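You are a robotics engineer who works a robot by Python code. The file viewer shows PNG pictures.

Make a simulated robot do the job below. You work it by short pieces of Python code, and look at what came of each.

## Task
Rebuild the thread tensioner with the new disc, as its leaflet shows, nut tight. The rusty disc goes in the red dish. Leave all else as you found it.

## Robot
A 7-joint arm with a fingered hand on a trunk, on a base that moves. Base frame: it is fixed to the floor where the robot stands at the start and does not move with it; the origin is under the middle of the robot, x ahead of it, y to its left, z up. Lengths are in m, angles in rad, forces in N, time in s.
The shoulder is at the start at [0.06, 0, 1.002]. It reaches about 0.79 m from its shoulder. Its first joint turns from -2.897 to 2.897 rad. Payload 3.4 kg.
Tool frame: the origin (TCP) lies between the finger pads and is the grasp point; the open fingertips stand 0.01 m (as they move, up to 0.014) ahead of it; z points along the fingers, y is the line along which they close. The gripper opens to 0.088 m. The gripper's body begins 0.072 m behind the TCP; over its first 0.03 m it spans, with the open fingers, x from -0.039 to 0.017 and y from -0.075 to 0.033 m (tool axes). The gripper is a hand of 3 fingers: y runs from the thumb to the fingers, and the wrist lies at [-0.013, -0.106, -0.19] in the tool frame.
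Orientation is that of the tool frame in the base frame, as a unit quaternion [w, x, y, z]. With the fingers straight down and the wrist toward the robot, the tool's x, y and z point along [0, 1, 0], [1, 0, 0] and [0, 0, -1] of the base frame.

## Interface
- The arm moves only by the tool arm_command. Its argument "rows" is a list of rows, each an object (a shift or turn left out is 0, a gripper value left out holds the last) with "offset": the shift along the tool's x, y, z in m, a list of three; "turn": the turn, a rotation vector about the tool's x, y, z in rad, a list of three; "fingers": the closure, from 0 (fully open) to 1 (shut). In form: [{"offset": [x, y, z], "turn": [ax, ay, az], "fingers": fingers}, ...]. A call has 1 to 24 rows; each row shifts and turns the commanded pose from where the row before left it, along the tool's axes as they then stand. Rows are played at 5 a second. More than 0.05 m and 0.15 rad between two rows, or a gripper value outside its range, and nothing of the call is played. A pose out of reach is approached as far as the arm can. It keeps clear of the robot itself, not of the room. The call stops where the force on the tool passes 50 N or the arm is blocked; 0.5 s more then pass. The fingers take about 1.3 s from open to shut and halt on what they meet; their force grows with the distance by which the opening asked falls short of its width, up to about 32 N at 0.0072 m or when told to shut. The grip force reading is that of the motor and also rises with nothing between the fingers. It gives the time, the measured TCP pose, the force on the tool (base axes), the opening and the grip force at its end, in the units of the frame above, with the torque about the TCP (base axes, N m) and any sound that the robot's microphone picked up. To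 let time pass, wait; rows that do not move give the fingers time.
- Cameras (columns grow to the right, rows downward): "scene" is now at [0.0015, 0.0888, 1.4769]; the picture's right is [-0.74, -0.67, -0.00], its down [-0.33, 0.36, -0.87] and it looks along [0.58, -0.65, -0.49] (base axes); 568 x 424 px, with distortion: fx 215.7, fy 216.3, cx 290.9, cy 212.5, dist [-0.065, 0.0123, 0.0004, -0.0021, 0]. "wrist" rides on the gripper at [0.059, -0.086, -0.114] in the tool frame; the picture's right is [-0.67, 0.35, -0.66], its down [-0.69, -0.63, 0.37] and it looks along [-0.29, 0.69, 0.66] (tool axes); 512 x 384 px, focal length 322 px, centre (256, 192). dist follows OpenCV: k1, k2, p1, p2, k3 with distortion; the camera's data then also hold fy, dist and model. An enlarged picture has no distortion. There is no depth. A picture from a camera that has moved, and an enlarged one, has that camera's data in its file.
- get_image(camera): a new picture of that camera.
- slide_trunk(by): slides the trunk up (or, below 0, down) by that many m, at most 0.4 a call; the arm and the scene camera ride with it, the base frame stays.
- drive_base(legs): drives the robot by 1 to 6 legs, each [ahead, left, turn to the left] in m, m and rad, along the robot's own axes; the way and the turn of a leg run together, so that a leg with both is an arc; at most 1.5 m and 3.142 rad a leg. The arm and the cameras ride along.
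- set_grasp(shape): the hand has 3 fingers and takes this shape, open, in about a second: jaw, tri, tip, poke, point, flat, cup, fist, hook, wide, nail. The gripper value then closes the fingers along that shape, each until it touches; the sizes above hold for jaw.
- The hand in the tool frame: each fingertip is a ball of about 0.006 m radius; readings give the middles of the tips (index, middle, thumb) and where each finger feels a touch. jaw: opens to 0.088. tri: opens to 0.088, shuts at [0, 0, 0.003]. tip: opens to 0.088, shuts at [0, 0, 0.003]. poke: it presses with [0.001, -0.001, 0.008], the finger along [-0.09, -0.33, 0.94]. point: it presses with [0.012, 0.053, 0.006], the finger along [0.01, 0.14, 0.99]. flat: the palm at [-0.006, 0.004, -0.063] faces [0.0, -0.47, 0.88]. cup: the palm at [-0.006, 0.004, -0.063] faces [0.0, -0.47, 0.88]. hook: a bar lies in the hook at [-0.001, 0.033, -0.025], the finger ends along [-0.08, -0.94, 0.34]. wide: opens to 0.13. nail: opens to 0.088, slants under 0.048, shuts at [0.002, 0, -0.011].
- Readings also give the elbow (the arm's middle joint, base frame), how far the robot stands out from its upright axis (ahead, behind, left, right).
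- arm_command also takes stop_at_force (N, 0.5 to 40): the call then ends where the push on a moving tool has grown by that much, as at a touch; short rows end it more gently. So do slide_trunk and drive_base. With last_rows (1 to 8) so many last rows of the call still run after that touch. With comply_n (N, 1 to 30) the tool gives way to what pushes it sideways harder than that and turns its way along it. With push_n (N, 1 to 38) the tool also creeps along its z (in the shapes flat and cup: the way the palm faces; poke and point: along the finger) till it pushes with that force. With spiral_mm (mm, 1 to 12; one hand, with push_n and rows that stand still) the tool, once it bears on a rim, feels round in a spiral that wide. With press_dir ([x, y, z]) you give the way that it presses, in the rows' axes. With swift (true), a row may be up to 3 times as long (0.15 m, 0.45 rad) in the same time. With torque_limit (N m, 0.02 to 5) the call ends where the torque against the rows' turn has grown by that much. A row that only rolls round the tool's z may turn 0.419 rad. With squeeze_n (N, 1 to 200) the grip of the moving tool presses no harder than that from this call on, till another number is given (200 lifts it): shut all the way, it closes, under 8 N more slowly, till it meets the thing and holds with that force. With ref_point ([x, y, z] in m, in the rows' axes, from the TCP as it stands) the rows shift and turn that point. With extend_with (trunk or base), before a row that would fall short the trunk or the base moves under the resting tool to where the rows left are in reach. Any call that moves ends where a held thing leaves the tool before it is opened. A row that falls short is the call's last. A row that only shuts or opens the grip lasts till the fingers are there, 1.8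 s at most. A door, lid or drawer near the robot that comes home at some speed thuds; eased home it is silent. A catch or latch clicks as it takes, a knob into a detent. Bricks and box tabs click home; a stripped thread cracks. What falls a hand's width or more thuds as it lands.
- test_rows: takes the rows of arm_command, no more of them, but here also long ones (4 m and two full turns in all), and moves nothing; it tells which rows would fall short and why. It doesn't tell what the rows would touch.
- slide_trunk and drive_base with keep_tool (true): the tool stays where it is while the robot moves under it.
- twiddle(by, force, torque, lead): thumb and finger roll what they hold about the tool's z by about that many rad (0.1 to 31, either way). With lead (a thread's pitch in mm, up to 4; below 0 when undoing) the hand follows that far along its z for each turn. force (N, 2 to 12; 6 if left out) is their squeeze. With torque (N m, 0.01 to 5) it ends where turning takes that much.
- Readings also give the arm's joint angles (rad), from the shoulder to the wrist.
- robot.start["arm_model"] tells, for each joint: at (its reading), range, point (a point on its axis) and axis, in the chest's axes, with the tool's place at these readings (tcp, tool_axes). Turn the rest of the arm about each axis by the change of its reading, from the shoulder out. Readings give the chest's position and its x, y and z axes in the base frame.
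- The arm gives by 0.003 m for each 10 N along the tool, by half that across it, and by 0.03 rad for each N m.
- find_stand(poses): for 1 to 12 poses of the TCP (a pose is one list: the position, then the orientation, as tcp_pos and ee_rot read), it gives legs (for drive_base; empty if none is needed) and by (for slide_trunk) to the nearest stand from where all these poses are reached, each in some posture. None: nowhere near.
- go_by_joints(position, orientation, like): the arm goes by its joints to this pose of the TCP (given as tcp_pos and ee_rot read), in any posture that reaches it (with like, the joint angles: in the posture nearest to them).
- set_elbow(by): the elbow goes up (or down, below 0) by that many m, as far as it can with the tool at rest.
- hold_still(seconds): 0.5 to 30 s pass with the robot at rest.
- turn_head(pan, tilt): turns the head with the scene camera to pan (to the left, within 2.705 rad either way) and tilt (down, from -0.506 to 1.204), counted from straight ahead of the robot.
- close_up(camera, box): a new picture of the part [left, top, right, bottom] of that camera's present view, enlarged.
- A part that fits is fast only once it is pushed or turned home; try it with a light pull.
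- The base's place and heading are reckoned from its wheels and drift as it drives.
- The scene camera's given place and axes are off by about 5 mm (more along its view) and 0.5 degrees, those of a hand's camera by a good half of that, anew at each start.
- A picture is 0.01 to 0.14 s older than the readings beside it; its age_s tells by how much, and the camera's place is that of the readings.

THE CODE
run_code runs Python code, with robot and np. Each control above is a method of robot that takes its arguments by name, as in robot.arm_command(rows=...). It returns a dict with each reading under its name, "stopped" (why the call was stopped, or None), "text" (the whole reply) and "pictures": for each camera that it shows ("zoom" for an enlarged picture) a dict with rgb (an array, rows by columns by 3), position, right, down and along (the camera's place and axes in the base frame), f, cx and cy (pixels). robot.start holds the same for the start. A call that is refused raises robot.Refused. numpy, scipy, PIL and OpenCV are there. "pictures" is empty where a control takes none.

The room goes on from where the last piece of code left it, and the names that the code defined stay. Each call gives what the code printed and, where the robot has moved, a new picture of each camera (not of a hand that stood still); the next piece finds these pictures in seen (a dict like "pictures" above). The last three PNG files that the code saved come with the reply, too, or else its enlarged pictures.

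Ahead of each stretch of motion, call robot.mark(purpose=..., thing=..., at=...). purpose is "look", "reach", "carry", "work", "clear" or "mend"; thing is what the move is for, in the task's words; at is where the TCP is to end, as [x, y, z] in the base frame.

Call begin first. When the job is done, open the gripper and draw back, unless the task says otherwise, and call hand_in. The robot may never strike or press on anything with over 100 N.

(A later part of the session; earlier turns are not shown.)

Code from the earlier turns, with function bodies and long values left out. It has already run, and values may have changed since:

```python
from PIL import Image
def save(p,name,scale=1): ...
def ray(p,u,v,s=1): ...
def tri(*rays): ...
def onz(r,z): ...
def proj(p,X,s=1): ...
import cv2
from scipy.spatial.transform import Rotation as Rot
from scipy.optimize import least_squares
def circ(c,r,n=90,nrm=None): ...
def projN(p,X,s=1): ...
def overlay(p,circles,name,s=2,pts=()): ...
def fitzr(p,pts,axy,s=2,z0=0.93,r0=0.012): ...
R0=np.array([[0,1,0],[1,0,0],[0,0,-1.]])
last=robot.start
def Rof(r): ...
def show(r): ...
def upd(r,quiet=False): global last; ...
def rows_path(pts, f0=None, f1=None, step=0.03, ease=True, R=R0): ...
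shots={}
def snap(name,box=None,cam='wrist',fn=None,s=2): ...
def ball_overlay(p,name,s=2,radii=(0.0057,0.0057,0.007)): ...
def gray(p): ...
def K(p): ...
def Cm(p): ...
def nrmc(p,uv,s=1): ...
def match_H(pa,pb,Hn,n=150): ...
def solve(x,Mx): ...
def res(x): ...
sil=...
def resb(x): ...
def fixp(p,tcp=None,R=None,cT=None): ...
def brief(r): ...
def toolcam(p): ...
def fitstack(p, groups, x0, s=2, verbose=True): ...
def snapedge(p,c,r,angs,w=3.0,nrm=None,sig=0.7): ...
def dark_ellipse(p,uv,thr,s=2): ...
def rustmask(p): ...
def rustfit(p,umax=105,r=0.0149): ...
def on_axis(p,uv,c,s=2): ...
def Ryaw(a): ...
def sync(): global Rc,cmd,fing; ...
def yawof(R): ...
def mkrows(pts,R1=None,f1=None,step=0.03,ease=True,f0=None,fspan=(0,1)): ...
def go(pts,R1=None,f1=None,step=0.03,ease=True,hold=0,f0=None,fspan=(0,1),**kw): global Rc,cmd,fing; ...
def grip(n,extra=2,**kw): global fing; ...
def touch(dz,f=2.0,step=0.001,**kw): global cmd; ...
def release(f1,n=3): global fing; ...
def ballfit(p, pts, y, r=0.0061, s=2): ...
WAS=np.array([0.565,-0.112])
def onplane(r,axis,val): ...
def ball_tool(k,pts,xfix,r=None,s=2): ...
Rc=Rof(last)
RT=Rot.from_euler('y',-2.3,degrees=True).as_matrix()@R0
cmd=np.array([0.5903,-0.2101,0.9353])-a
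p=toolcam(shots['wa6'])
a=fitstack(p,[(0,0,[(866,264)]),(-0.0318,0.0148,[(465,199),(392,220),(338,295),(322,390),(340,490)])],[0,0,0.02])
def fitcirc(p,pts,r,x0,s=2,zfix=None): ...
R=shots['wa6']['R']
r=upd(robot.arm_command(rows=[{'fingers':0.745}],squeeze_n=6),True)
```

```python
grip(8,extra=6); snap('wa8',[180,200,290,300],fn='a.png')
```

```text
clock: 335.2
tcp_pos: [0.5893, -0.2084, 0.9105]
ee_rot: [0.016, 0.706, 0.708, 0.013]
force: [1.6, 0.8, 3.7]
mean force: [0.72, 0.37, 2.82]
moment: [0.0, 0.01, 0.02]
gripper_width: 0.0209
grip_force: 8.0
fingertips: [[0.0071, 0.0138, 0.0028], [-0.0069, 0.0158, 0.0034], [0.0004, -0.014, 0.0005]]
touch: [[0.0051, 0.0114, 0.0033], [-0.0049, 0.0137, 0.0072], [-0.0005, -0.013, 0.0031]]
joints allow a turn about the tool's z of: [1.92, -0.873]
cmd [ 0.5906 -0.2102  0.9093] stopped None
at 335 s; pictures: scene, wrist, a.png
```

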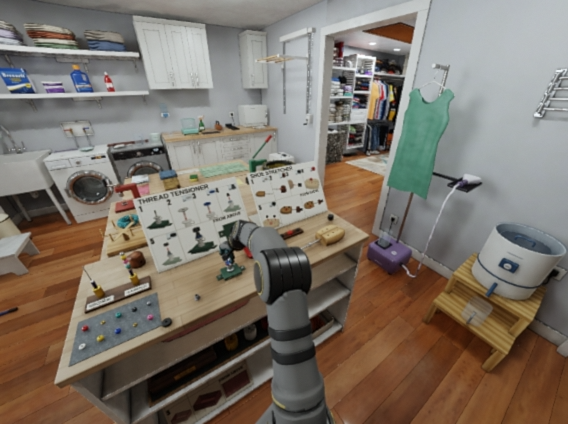

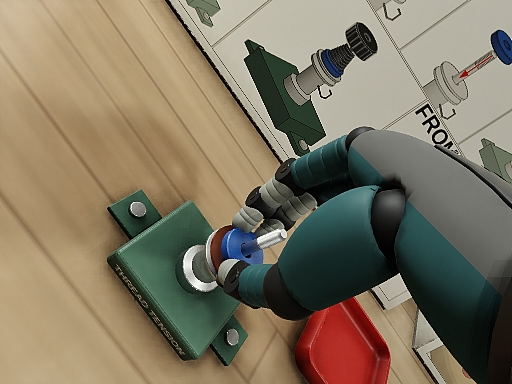

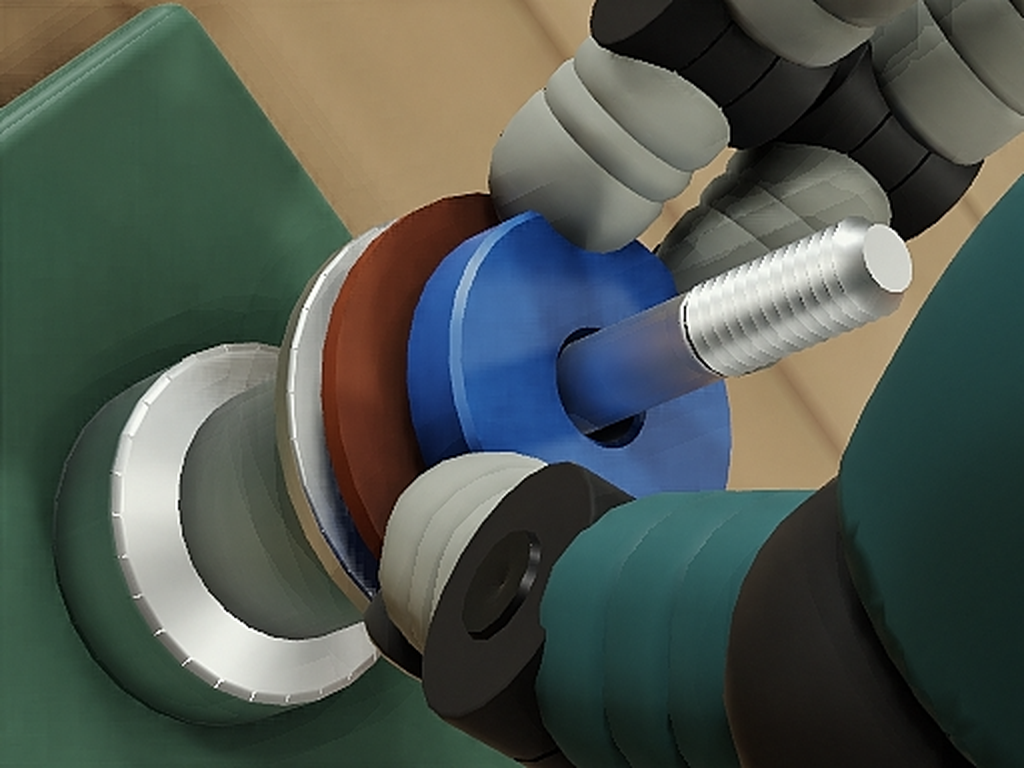

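```python
robot.mark(purpose='carry',thing='blue washer',at=[WAS[0],WAS[1],0.860])
go([cmd+[0,0,0.012]],step=0.002,hold=2,squeeze_n=6)
snap('wa9',[180,200,290,300],fn='a.png')
```

```text
clock: 337.8
tcp_pos: [0.5912, -0.2094, 0.9227]
ee_rot: [0.016, 0.705, 0.709, 0.013]
force: [2.5, 0.2, 0.6]
mean force: [2.31, -0.02, 0.63]
moment: [-0.01, -0.02, 0.01]
gripper_width: 0.0134
grip_force: 6.3
fingertips: [[0.0068, 0.0111, 0.0035], [-0.0069, 0.0129, 0.003], [0.0012, -0.009, 0.0017]]
touch: [[0.0052, 0.0084, 0.005], [-0.0042, 0.0088, 0.005], [0.0013, -0.0042, 0.0024]]
joints allow a turn about the tool's z of: [1.92, -0.873]
cmd [ 0.5906 -0.2102  0.9213] stopped None
at 338 s; pictures: scene, wrist, a.png
```

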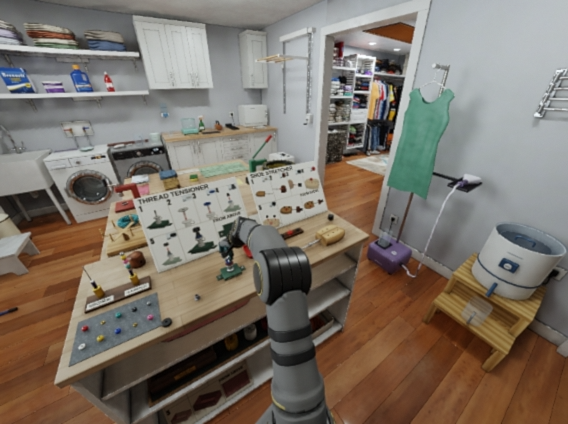

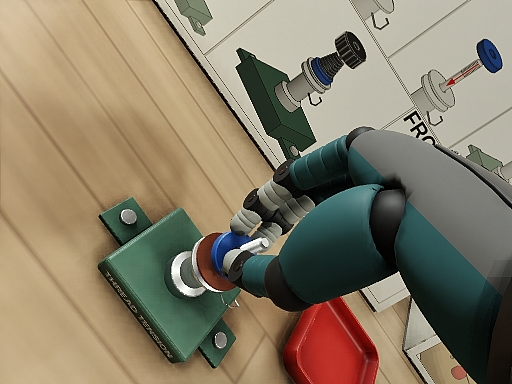

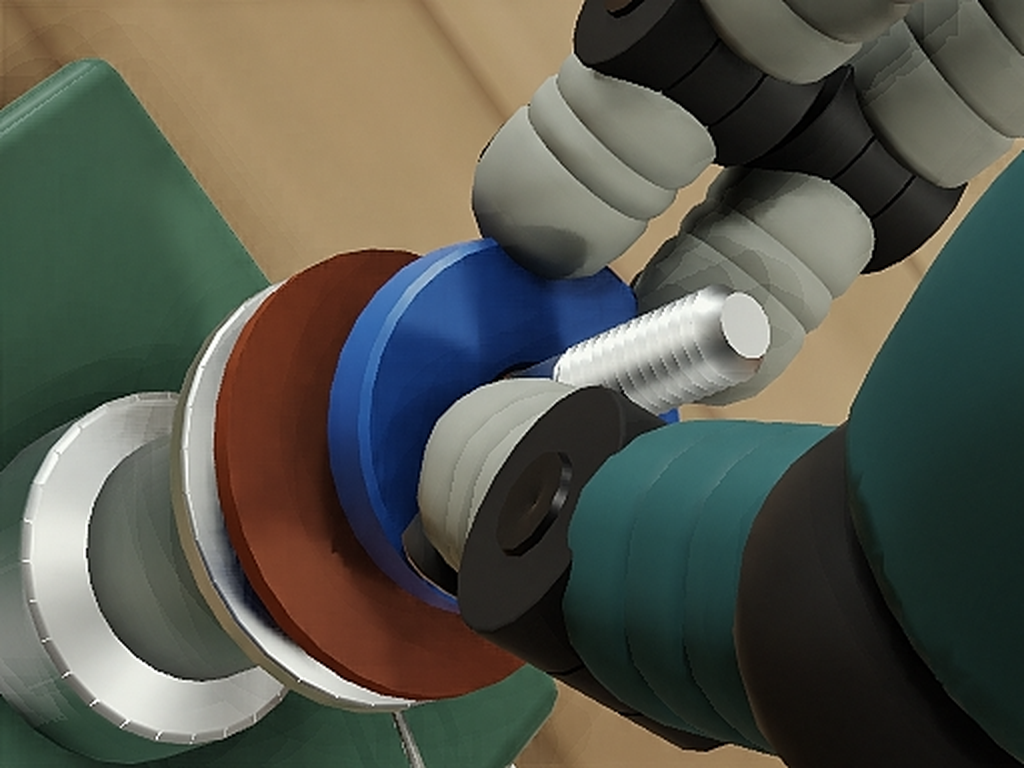

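```python
A=shots['sp2']['rgb'][120:260,130:350];B=shots['sp3']['rgb'][120:260,130:350]
Image.fromarray(np.vstack([A,B])).resize((880,1120),Image.LANCZOS).save('a.png')
ga=gray(shots['sp2'])[148:215,200:325].astype(np.float32); gb=gray(shots['sp3'])[148:215,200:325].astype(np.float32)
print(cv2.phaseCorrelate(ga,gb))
p=fixp(shots['h0_th'],tcp=[0,0,0],R=np.eye(3))
print('thumb',ball_tool('h0_th',sil['h0_th'][1],0.0,0.0066)[0])
for nm,uv,xs in[('near outer',(441,497),(0.004,0.005)),('near inner',(470,450),(0.004,0.005)),('far',(630,632),(-0.004,-0.005)),('hub',(725,368),(0.008,0.009))]:
    print(nm,[onplane(ray(p,*uv,2),0,x) for x in xs])
p=fixp(shots['nl2'],tcp=[0,0,0],R=np.eye(3))
for nm,uv,xs in[('nail front',(428,125),(0.004,0.005)),('nail mid',(402,180),(0.004,0.005)),('nail back',(404,225),(0.004,0.005)),('hub',(385,452),(0.008,0.009))]:
    print(nm,[onplane(ray(p,*uv,2),0,x) for x in xs])
p=fixp(shots['nl1'],tcp=[0,0,0],R=np.eye(3))
print('idx hub',[onplane(ray(p,430,103,2),0,x) for x in(0.008,0.0085)])
save(shots['s0_th'],'b.png',2)
```

```text
((2.0072721024767475, -3.270739442579277), 0.6903060739305285)
thumb [-0.0313  0.0011  0.0066]
near outer [array([ 0.004 , -0.0376,  0.0042]), array([ 0.005 , -0.0385,  0.002 ])]
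near inner [array([ 0.004 , -0.0359,  0.0039]), array([ 0.005 , -0.0368,  0.0017])]
far [array([-0.004 , -0.0377,  0.003 ]), array([-0.005 , -0.0369,  0.0049])]
hub [array([ 0.008 , -0.0385, -0.0177]), array([ 0.009 , -0.0395, -0.0196])]
nail front [array([ 0.004 , -0.0226, -0.0055]), array([ 0.005 , -0.0238, -0.0075])]
nail mid [array([ 0.004 , -0.0262, -0.0057]), array([ 0.005 , -0.0273, -0.0077])]
nail back [array([ 0.004 , -0.0294, -0.0082]), array([ 0.005 , -0.0304, -0.0102])]
hub [array([ 0.008 , -0.046 , -0.0237]), array([ 0.009 , -0.0468, -0.0255])]
idx hub [array([ 0.008 ,  0.0313, -0.0199]), array([ 0.0085,  0.0301, -0.0208])]
at 338 s; pictures: a.png, b.png
```

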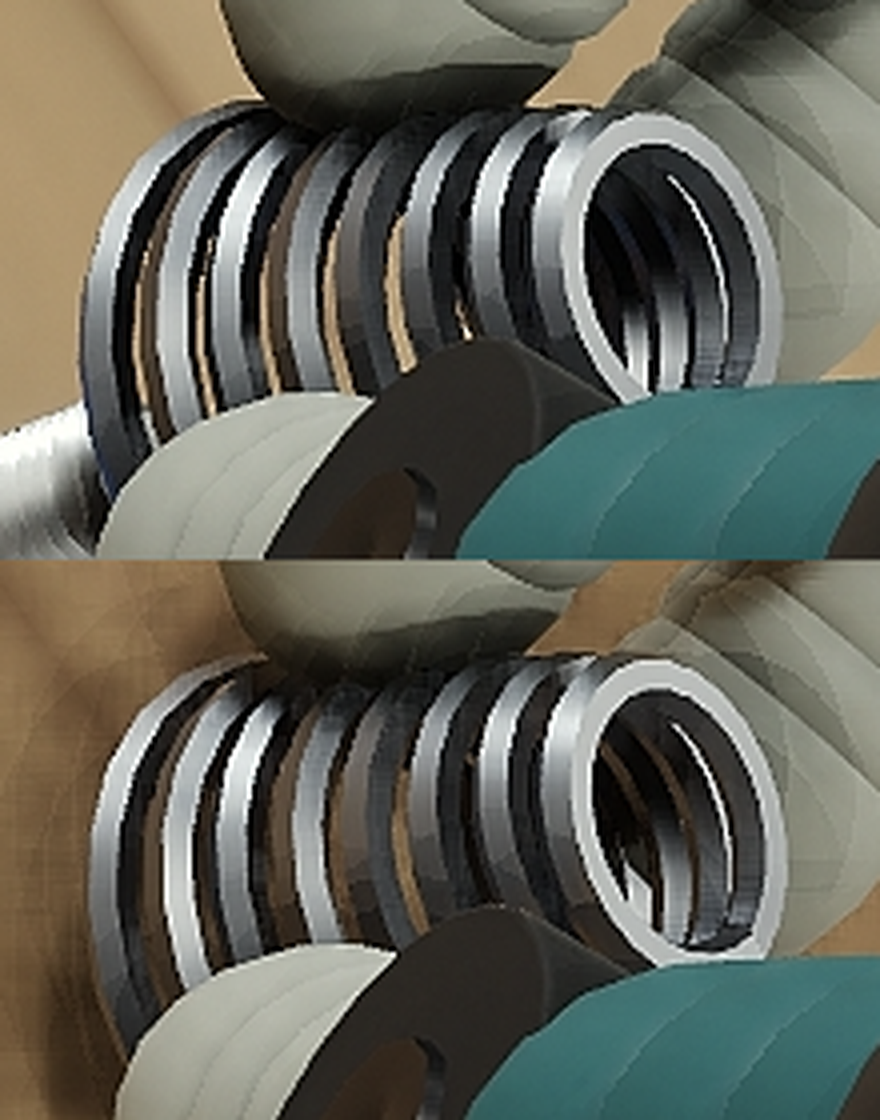

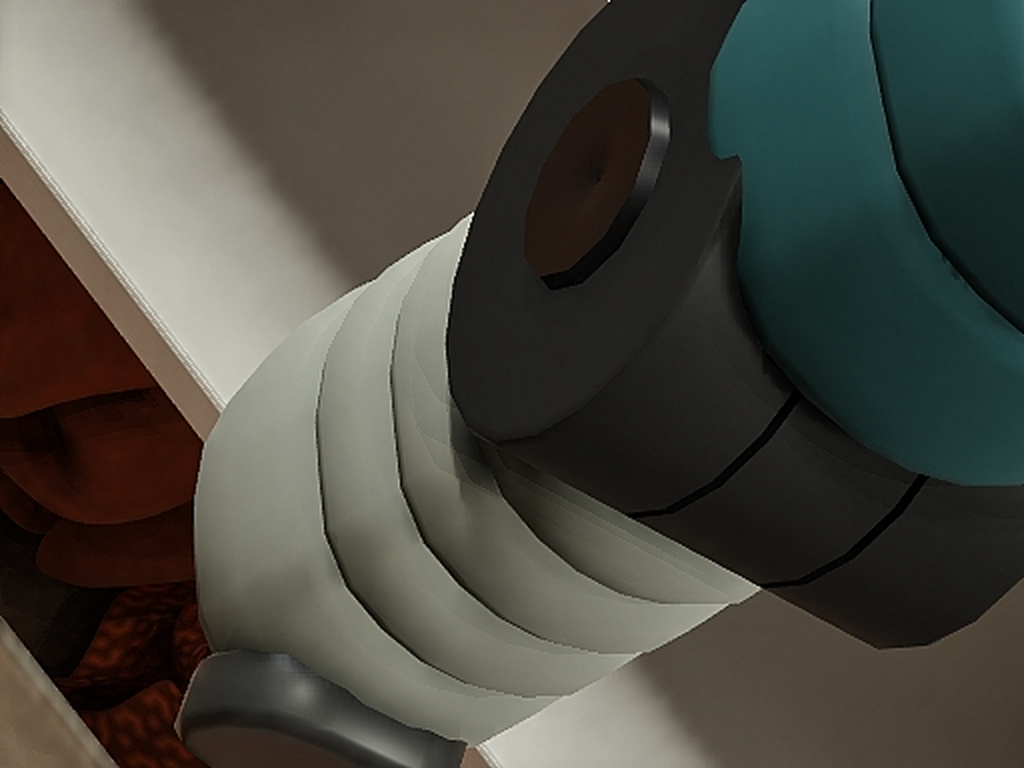

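```python
robot.mark(purpose='mend',thing='blue washer',at=[0.5912,-0.2100,0.903])
r=upd(robot.arm_command(rows=[{'fingers':0.6}]),True); fing=0.6
RN=Rot.from_euler('x',6,degrees=True).as_matrix()@R0
go([cmd+[0,0,0.012]],R1=RN,step=0.008)
r=upd(robot.set_grasp(shape='nail'),True); fing=0
NT=np.array([0.0005,-0.001,-0.006])
ring=np.array([0.5905,-0.2104,0.9035])
tg=ring+[0,0,0.009]-RN@NT; print(tg)
go([tg],f1=0.72,step=0.004,hold=2,fspan=(0,0.8))
snap('nl3',[190,190,310,300],fn='a.png')
```

```text
clock: 340.4
tcp_pos: [0.5887, -0.2094, 0.9339]
ee_rot: [-0.039, 0.706, 0.706, 0.037]
force: [0.8, 0.7, 0.5]
moment: [0.0, 0.01, -0.03]
gripper_width: 0.0353
grip_force: 0.0
fingertips: [[0.0081, 0.0238, 0.0036], [-0.0067, 0.0229, 0.0025], [0.0005, -0.0238, 0.0022]]
joints allow a turn about the tool's z of: [1.745, -0.698]
cmd [ 0.5906 -0.2102  0.9333] stopped None
[ 0.5915 -0.2103  0.9065]
clock: 344.1
tcp_pos: [0.59, -0.21, 0.9078]
ee_rot: [-0.04, 0.706, 0.706, 0.036]
force: [-1.3, 1.3, 0.1]
mean force: [-0.25, 0.22, 0.08]
moment: [0.01, 0.02, 0.01]
gripper_width: 0.0252
grip_force: 0.1
fingertips: [[0.0024, 0.0175, -0.0106], [-0.0066, -0.0031, -0.0403], [0.0001, -0.0188, -0.0118]]
joints allow a turn about the tool's z of: [1.745, -0.698]
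cmd [ 0.5915 -0.2103  0.9065] stopped None
at 344 s; pictures: scene, wrist, a.png
```

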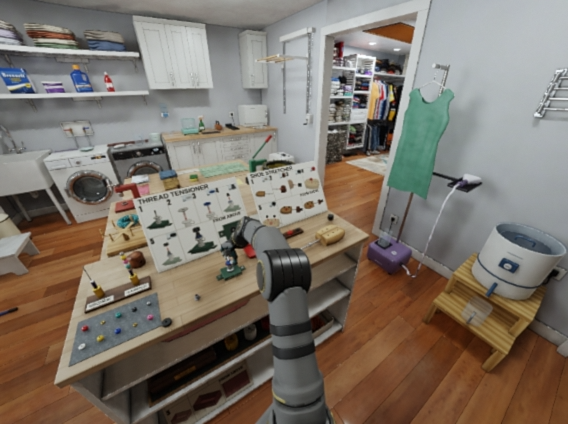

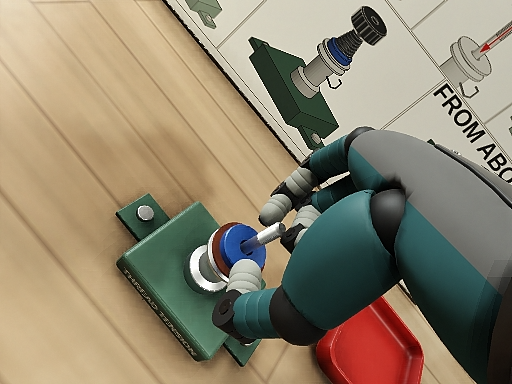

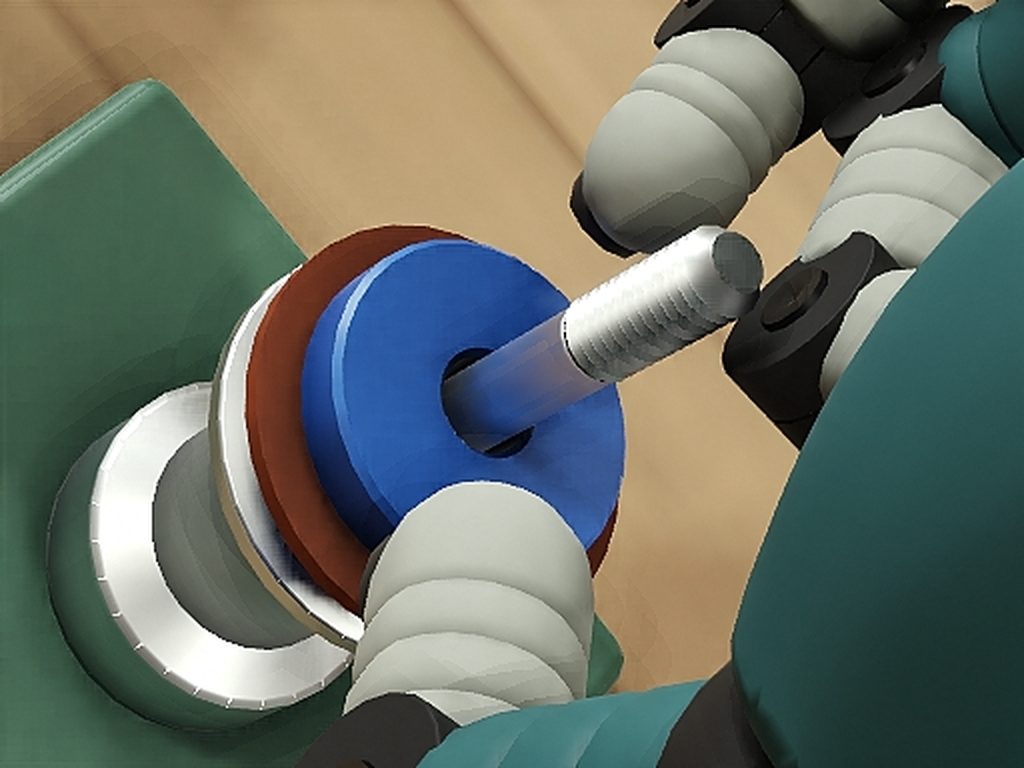

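```python
p=toolcam(shots['nl3']); R=shots['nl3']['R']
a=fitstack(p,[(0,0,[(738,262)]),(-0.0318,0.0148,[(402,225),(325,250),(275,315),(256,405),(275,505),(325,575),(617,525)])],[0,0,0.02]); print(a, a+cmd)
print('washer',fitcirc(p,[(365,272),(338,325),(332,385),(345,460),(385,528),(625,440),(605,520),(600,352),(520,258),(440,240)],0.012,[0,0,-.004],zfix=a[2]-0.0274))
for nm,pts,xs,r in[('idx',[(596,125),(583,175),(594,215),(625,247),(720,222),(748,185)],(0.001,0.002),0.0058),('th',[(367,605),(382,550),(420,502),(480,481),(535,497),(575,540),(593,600)],(-0.0005,0.0005),0.0066)]:
  for x in xs:
    b=ball_tool('nl3',pts,x,r)[0]; print(nm,b,R@[x,b[0],b[1]])
print([R@t for t in shots['nl3']['tips']])
pt=fixp(shots['nl3'],tcp=[0,0,0],R=np.eye(3))
for x in(0.001,0.002): print('idx nail',R@onplane(ray(pt,598,232,2),0,x))
```

```text
fit [-0.001   0.0008  0.0295] rms mm 0.145
[-0.001   0.0008  0.0295] [ 0.5905 -0.2095  0.936 ]
washer (array([-0.0009,  0.0008,  0.0021]), np.float64(1.72))
idx [ 0.0184 -0.0107  0.0058] [ 0.0185 -0.0001  0.0106]
idx [ 0.0168 -0.0124  0.0058] [0.0169 0.0007 0.0125]
th [-0.0172 -0.0098  0.0066] [-0.0171 -0.0016  0.0098]
th [-0.0185 -0.0117  0.0066] [-0.0185 -0.0008  0.0118]
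[array([0.0176, 0.0013, 0.0107]), array([-0.0029, -0.0109,  0.0394]), array([-0.0187, -0.0012,  0.0118])]
idx nail [0.0143 0.0004 0.0059]
idx nail [0.0125 0.0012 0.0079]
at 344 s; pictures: none, as the robot has not moved
```

```python
go([cmd+[-0.0003,0.0009,-0.0065]],f1=0.745,f0=0.745,step=0.002)
r=upd(robot.arm_command(rows=[{'offset':[0,0,0]}]*6,push_n=3,press_dir=(Rc.T@[0,0,-1.]).tolist()),True); brief(r)
snap('nl4',[190,190,310,300],fn='a.png')
```

```text
clock: 345.4
tcp_pos: [0.5899, -0.2084, 0.9013]
ee_rot: [-0.039, 0.706, 0.706, 0.037]
force: [0.4, -0.2, -0.9]
moment: [0.0, 0.0, -0.01]
gripper_width: 0.0224
grip_force: 0.1
fingertips: [[0.0019, 0.0174, -0.0102], [-0.0066, -0.0031, -0.0403], [0.0013, -0.0181, -0.0109]]
joints allow a turn about the tool's z of: [1.745, -0.698]
cmd [ 0.5912 -0.2094  0.9   ] stopped None
clock: 347.0
tcp_pos: [0.591, -0.2088, 0.8983]
ee_rot: [-0.038, 0.706, 0.706, 0.037]
force: [0.6, 0.0, 3.3]
mean force: [0.29, -0.09, 2.3]
moment: [0.02, 0.0, -0.02]
gripper_width: 0.0228
grip_force: 0.0
fingertips: [[0.0029, 0.0173, -0.0108], [-0.0066, -0.0031, -0.0403], [0.0022, -0.0183, -0.0109]]
touch: [[0.003, 0.0139, -0.005], -, [-0.0013, -0.0135, -0.0053]]
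joints allow a turn about the tool's z of: [1.745, -0.873]
cmd [ 0.5912 -0.2094  0.9   ] stopped None
at 347 s; pictures: scene, wrist, a.png
```

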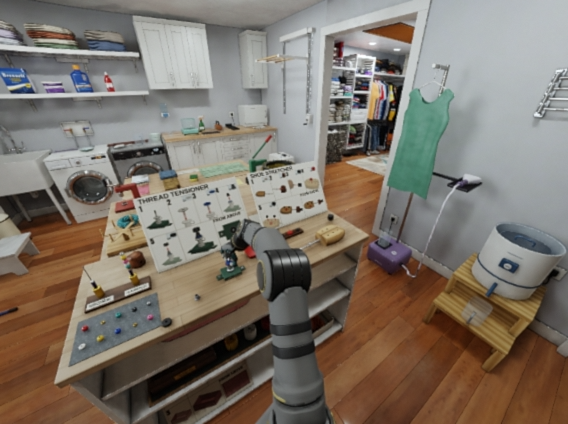

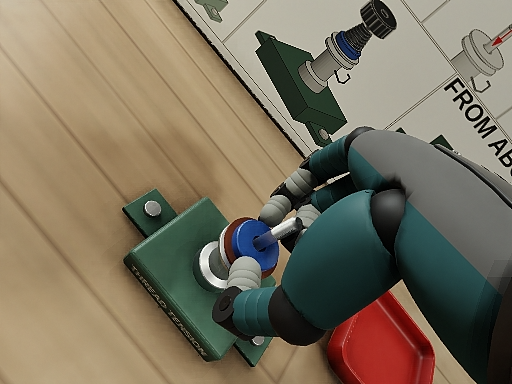

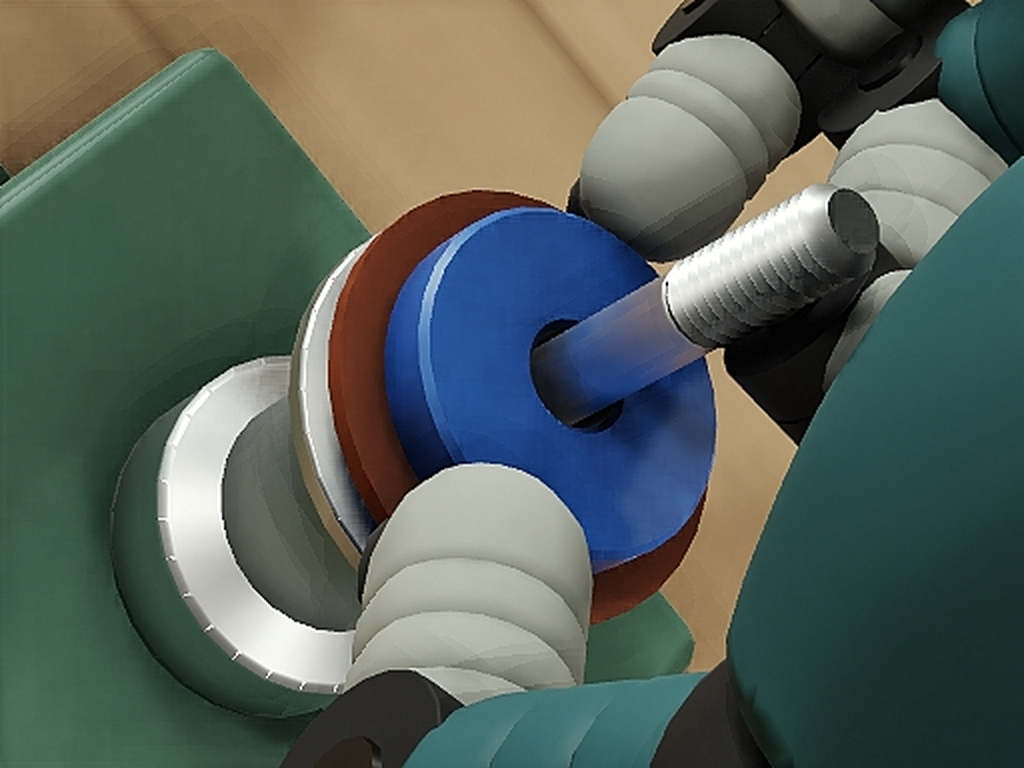

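```python
cmd[2]=0.8972
grip(5,extra=3,push_n=3,press_dir=(Rc.T@[0,0,-1.]).tolist())
snap('nl5',[190,190,310,300],fn='a.png')
```

```text
clock: 348.1
tcp_pos: [0.5907, -0.2087, 0.898]
ee_rot: [-0.039, 0.706, 0.706, 0.037]
force: [0.5, -0.4, 3.8]
mean force: [-0.03, 0.44, 2.83]
moment: [-0.01, 0.02, 0.01]
gripper_width: 0.0206
grip_force: 4.8
fingertips: [[0.0026, 0.0158, -0.0109], [-0.0069, -0.0032, -0.0443], [0.0019, -0.0161, -0.0117]]
touch: [[0.0, 0.0111, -0.0078], -, [-0.0002, -0.0117, -0.0059]]
joints allow a turn about the tool's z of: [1.745, -0.873]
cmd [ 0.5912 -0.2094  0.8972] stopped None
at 348 s; pictures: scene, wrist, a.png
```

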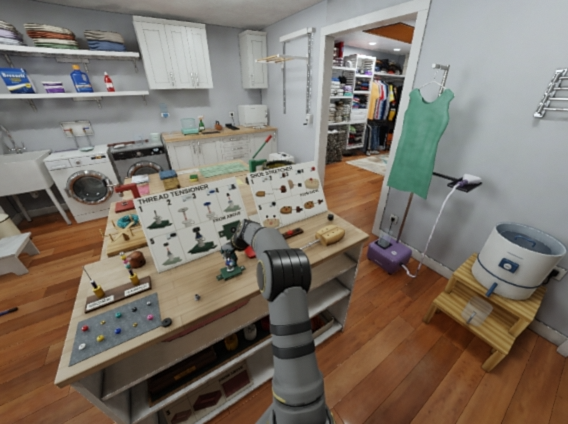

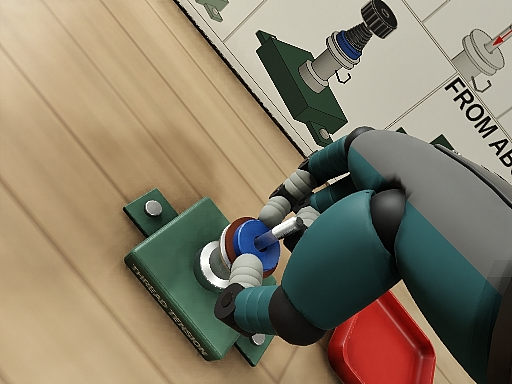

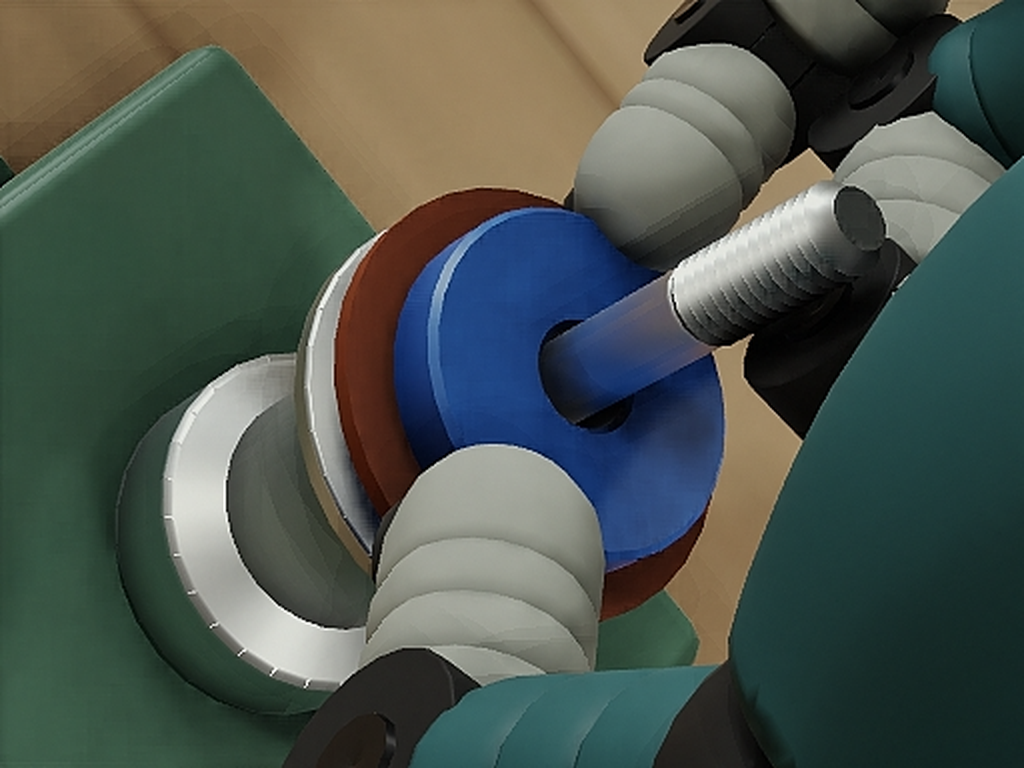

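```python
robot.mark(purpose='carry',thing='blue washer',at=[WAS[0],WAS[1],0.846])
go([cmd+[0,0,0.022]],step=0.004,hold=2,squeeze_n=5)
snap('nl6',[190,190,310,300],fn='a.png')
```

```text
clock: 350.2
tcp_pos: [0.5908, -0.2084, 0.9193]
ee_rot: [-0.04, 0.706, 0.706, 0.036]
force: [0.7, 0.4, 0.0]
mean force: [0.17, 0.19, -0.46]
moment: [0.0, -0.02, -0.01]
gripper_width: 0.0207
grip_force: 4.4
fingertips: [[0.0026, 0.0158, -0.0109], [-0.0078, -0.0022, -0.0483], [0.0019, -0.0161, -0.0117]]
touch: [[-0.0003, 0.0121, -0.0077], -, [0.0004, -0.0122, -0.0064]]
joints allow a turn about the tool's z of: [1.745, -0.698]
cmd [ 0.5912 -0.2094  0.9192] stopped None
at 350 s; pictures: scene, wrist, a.png
```

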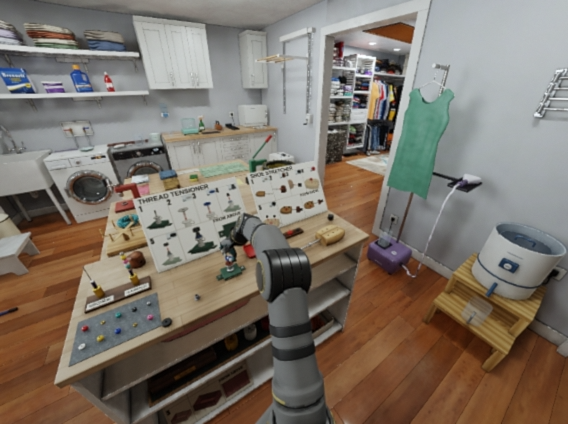

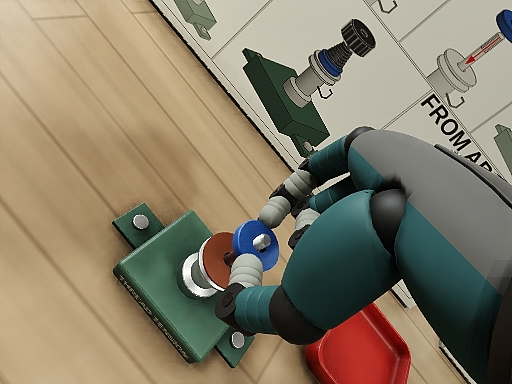

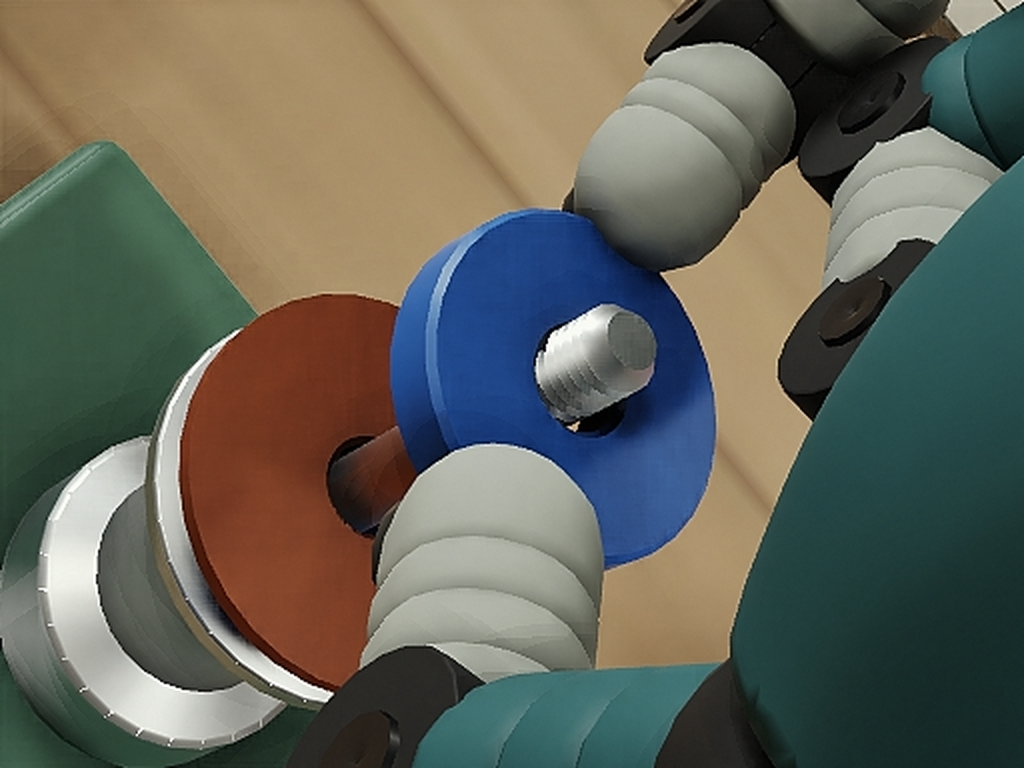

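```python
rows=mkrows([cmd+[0,0,0.017]],step=0.006,ease=False); cmd=cmd+[0,0,0.017]
rows+=mkrows([cmd+[-0.002,0.012,0.003],[0.578,-0.16,0.925],[0.567,-0.12,0.885],[WAS[0],WAS[1],0.865],[WAS[0],WAS[1],0.850]],step=0.016)
r=upd(robot.arm_command(rows=rows),True); cmd=np.array([WAS[0],WAS[1],0.850]); brief(r)
snap('nl7',[190,190,310,300])
if not r['stopped']:
    touch(0.010,1.8); snap('nl8',[190,190,310,300],fn='a.png')
```

```text
clock: 353.9
tcp_pos: [0.5631, -0.1115, 0.8501]
ee_rot: [-0.04, 0.706, 0.706, 0.036]
force: [-0.1, -0.2, -1.0]
moment: [-0.03, 0.03, 0.02]
gripper_width: 0.0196
grip_force: 2.9
fingertips: [[0.0017, 0.0159, -0.0094], [-0.0074, -0.0024, -0.0458], [0.0019, -0.0161, -0.0117]]
touch: [[0.0004, 0.0128, -0.0082], -, [-0.0002, -0.0114, -0.0058]]
joints allow a turn about the tool's z of: [2.269, -1.571]
cmd [ 0.565 -0.112  0.85 ] stopped None
clock: 355.7
tcp_pos: [0.5642, -0.1109, 0.8461]
ee_rot: [-0.039, 0.706, 0.706, 0.037]
force: [0.1, -0.5, 0.8]
moment: [0.01, -0.01, 0.01]
gripper_width: 0.02
grip_force: 3.1
fingertips: [[0.0017, 0.0159, -0.0094], [-0.0074, -0.0024, -0.0458], [0.0019, -0.0161, -0.0117]]
touch: [[0.0001, 0.0116, -0.0073], -, [0.0018, -0.0116, -0.0052]]
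joints allow a turn about the tool's z of: [2.269, -1.571]
stopped in row 7: the force on the tool changed by as much as was asked; the commanded pose now lies on the row's line, as far along as the tool got
cmd [ 0.565  -0.112   0.8461] stopped stopped in row 7: the force on the tool changed by as much as was asked; the commanded pose now lies on the row's line, as far along as the tool got
at 356 s; pictures: scene, wrist, a.png
```

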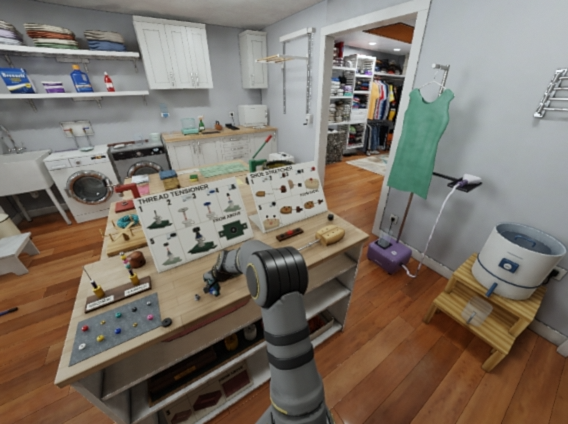

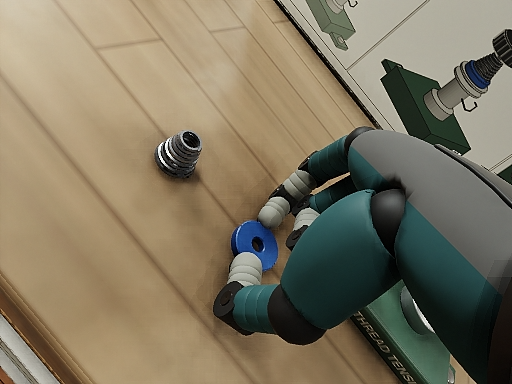

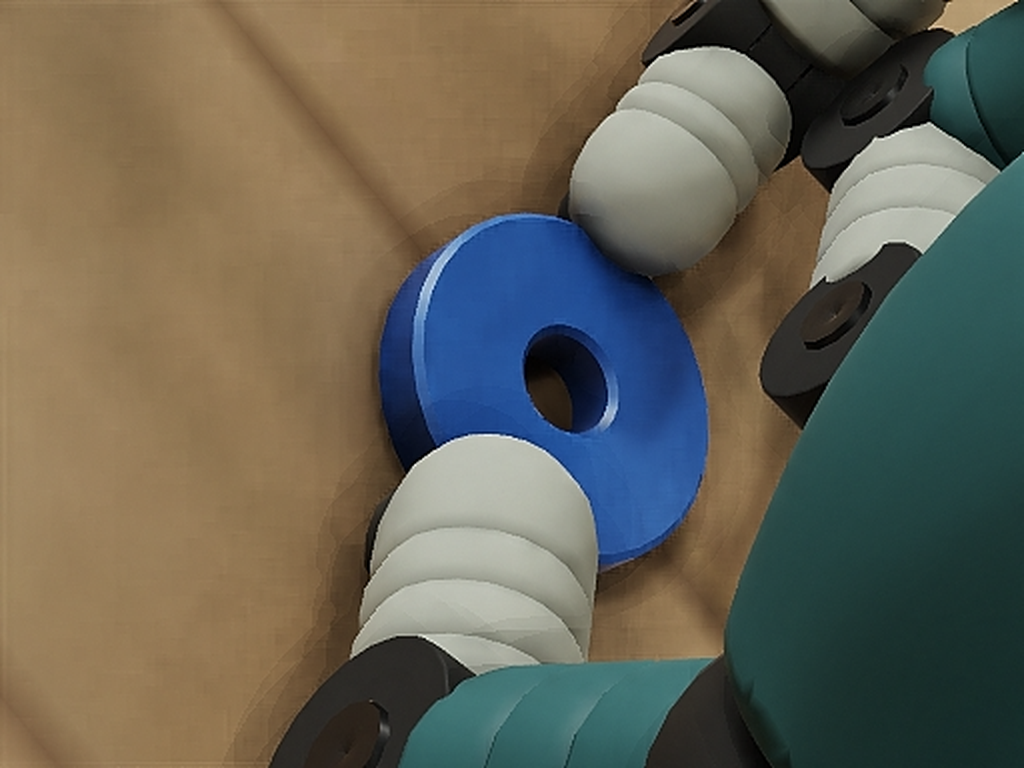

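```python
ZWAS=cmd[2]
robot.mark(purpose='clear',thing='blue washer',at=[WAS[0],WAS[1],0.88])
r=upd(robot.arm_command(rows=[{'fingers':0.67}]),True); fing=0.67
snap('nl9',[190,190,310,300],fn='b.png')
RD=Rot.from_euler('y',-1.7,degrees=True).as_matrix()@R0
robot.mark(purpose='reach',thing='rusty disc',at=[0.5906,-0.2098,0.906])
go([cmd+[0,0,0.03],[0.572,-0.135,0.925],[0.586,-0.19,0.948],[0.5906,-0.2098,0.942]],R1=RD,step=0.025)
r=upd(robot.set_grasp(shape='tri'),True); fing=0
go([[0.5906,-0.2098,0.909]],f1=0.53,step=0.007,fspan=(0,0.8))
snap('rd0',[190,190,310,300],fn='a.png')
```

```text
clock: 359.5
tcp_pos: [0.5898, -0.2094, 0.9419]
ee_rot: [0.01, 0.708, 0.706, 0.011]
force: [-0.3, -1.3, -0.7]
moment: [-0.03, 0.05, 0.01]
gripper_width: 0.0289
grip_force: 0.1
fingertips: [[0.0007, 0.0208, -0.0104], [-0.0071, -0.0032, -0.0398], [0.0006, -0.0206, -0.012]]
joints allow a turn about the tool's z of: [1.92, -0.873]
cmd [ 0.5906 -0.2098  0.942 ] stopped None
clock: 362.6
tcp_pos: [0.59, -0.2087, 0.9089]
ee_rot: [0.011, 0.707, 0.707, 0.012]
force: [0.0, -0.9, 0.2]
moment: [-0.01, 0.02, 0.0]
gripper_width: 0.0406
grip_force: 0.1
fingertips: [[0.0069, 0.0256, 0.0047], [-0.0079, 0.0261, 0.0032], [0.0001, -0.027, 0.0034]]
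joints allow a turn about the tool's z of: [1.92, -0.873]
cmd [ 0.5906 -0.2098  0.909 ] stopped None
at 363 s; pictures: scene, wrist, b.png, a.png
```

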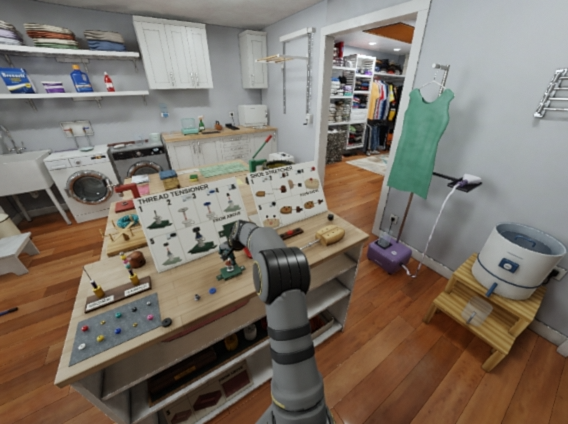

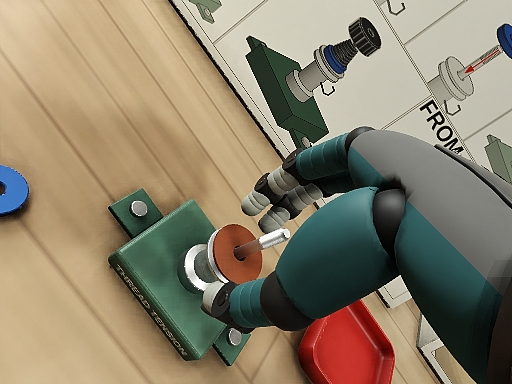

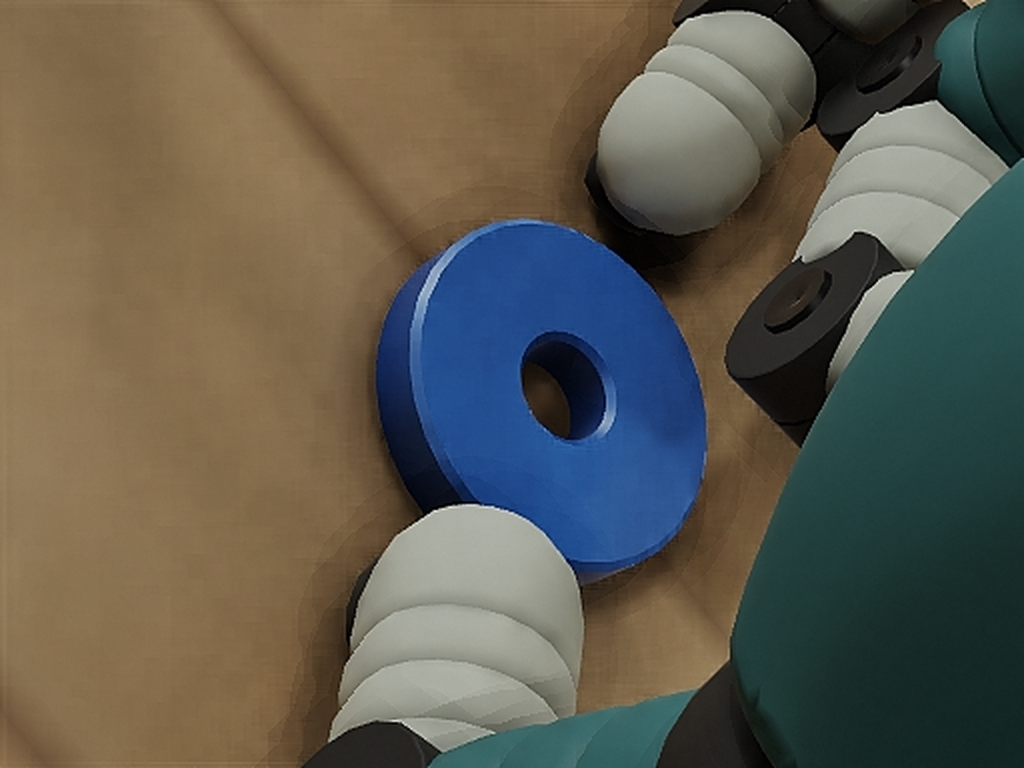

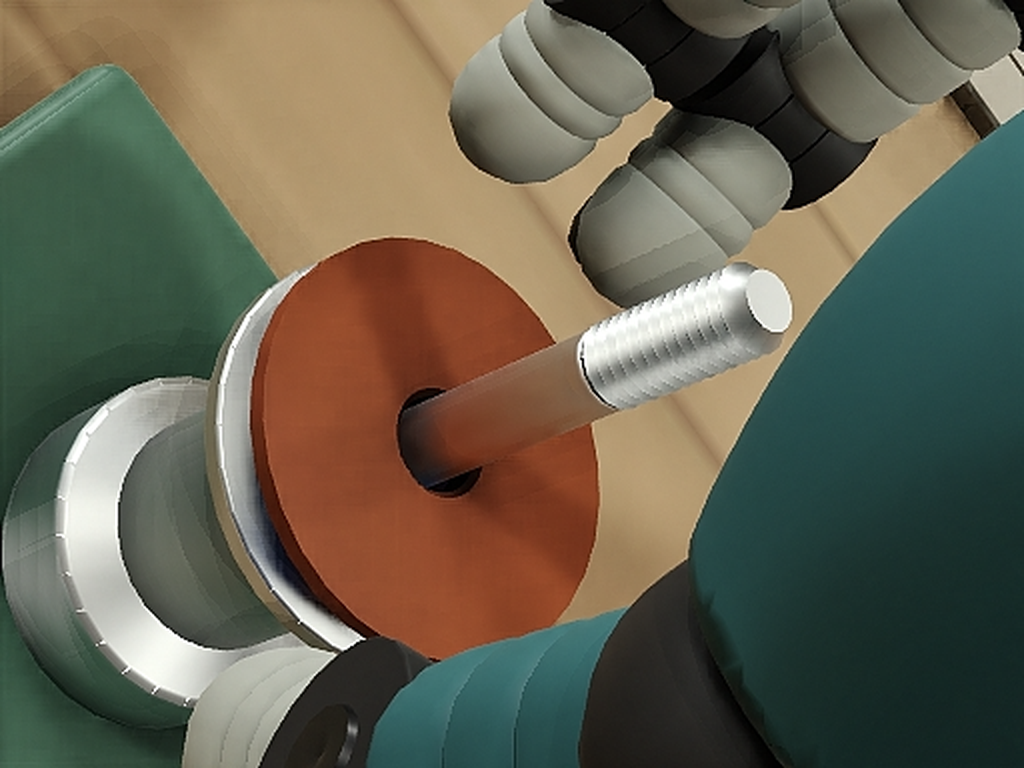

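```python
p=toolcam(shots['rd0'])
rp=[(398,237),(320,262),(275,330),(262,420),(285,520),(340,615),(598,490),(585,580),(555,345),(480,265)]
a=fitstack(p,[(0,0,[(769,300)]),(-0.0318,0.0148,rp)],[0,0,0.02]); print(a,a+cmd)
print('free circle',fitcirc(p,rp,0.015,[0,0,-.005]), fitcirc(p,rp,0.0148,[0,0,-.005]))
print('hole',fitzr(p,[(432,388),(405,405),(397,435),(412,475),(450,497),(480,475)],a,z0=-.005,r0=.004))
print('rust bottom',fitzr(p,[(262,345),(251,420),(272,520),(325,610)],a,z0=-.005))
print('lower top',fitzr(p,[(250,310),(222,380),(218,460),(245,550),(300,625)],a,z0=-.01))
print('lower bottom',fitzr(p,[(220,345),(205,430),(225,535),(280,620)],a,z0=-.01))
print('collar top',fitzr(p,[(190,378),(110,410),(62,490),(60,570),(95,655),(170,705)],a,z0=-.04))
print('neck',fitzr(p,[(170,425),(125,475),(120,540),(150,610),(215,648)],a,z0=-.04))
print('thread end',fitzr(p,[(585,332),(578,360),(592,392),(615,410)],a,z0=.015,r0=.003))
print('flat',fitzr(p,[(762,268),(746,295),(772,333),(792,308)],a,z0=.025,r0=.002))
snap('rd0dish',[285,290,410,384],fn='a.png')
```

```text
fit [-0.0015  0.      0.0282] rms mm 0.206
[-0.0015  0.      0.0282] [ 0.5891 -0.2098  0.9372]
free circle (array([-0.001 , -0.0005, -0.0043]), np.float64(1.52)) (array([-0.0022,  0.0003, -0.0027]), np.float64(1.5))
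hole (array([-0.0032,  0.0038]), np.float64(6.401176798616045e-05))
rust bottom (array([-0.0049,  0.0146]), np.float64(0.00022647455770165303))
lower top (array([-0.0077,  0.0153]), np.float64(0.0001542917091681504))
lower bottom (array([-0.0082,  0.0159]), np.float64(0.00019999389823174146))
collar top (array([-0.0324,  0.0128]), np.float64(0.00034578084548643473))
neck (array([-0.0297,  0.009 ]), np.float64(0.00034369329431766307))
thread end (array([0.0144, 0.003 ]), np.float64(0.00033552491760009077))
flat (array([0.028, 0.002]), np.float64(0.0003445458195775455))
at 363 s; pictures: a.png
```

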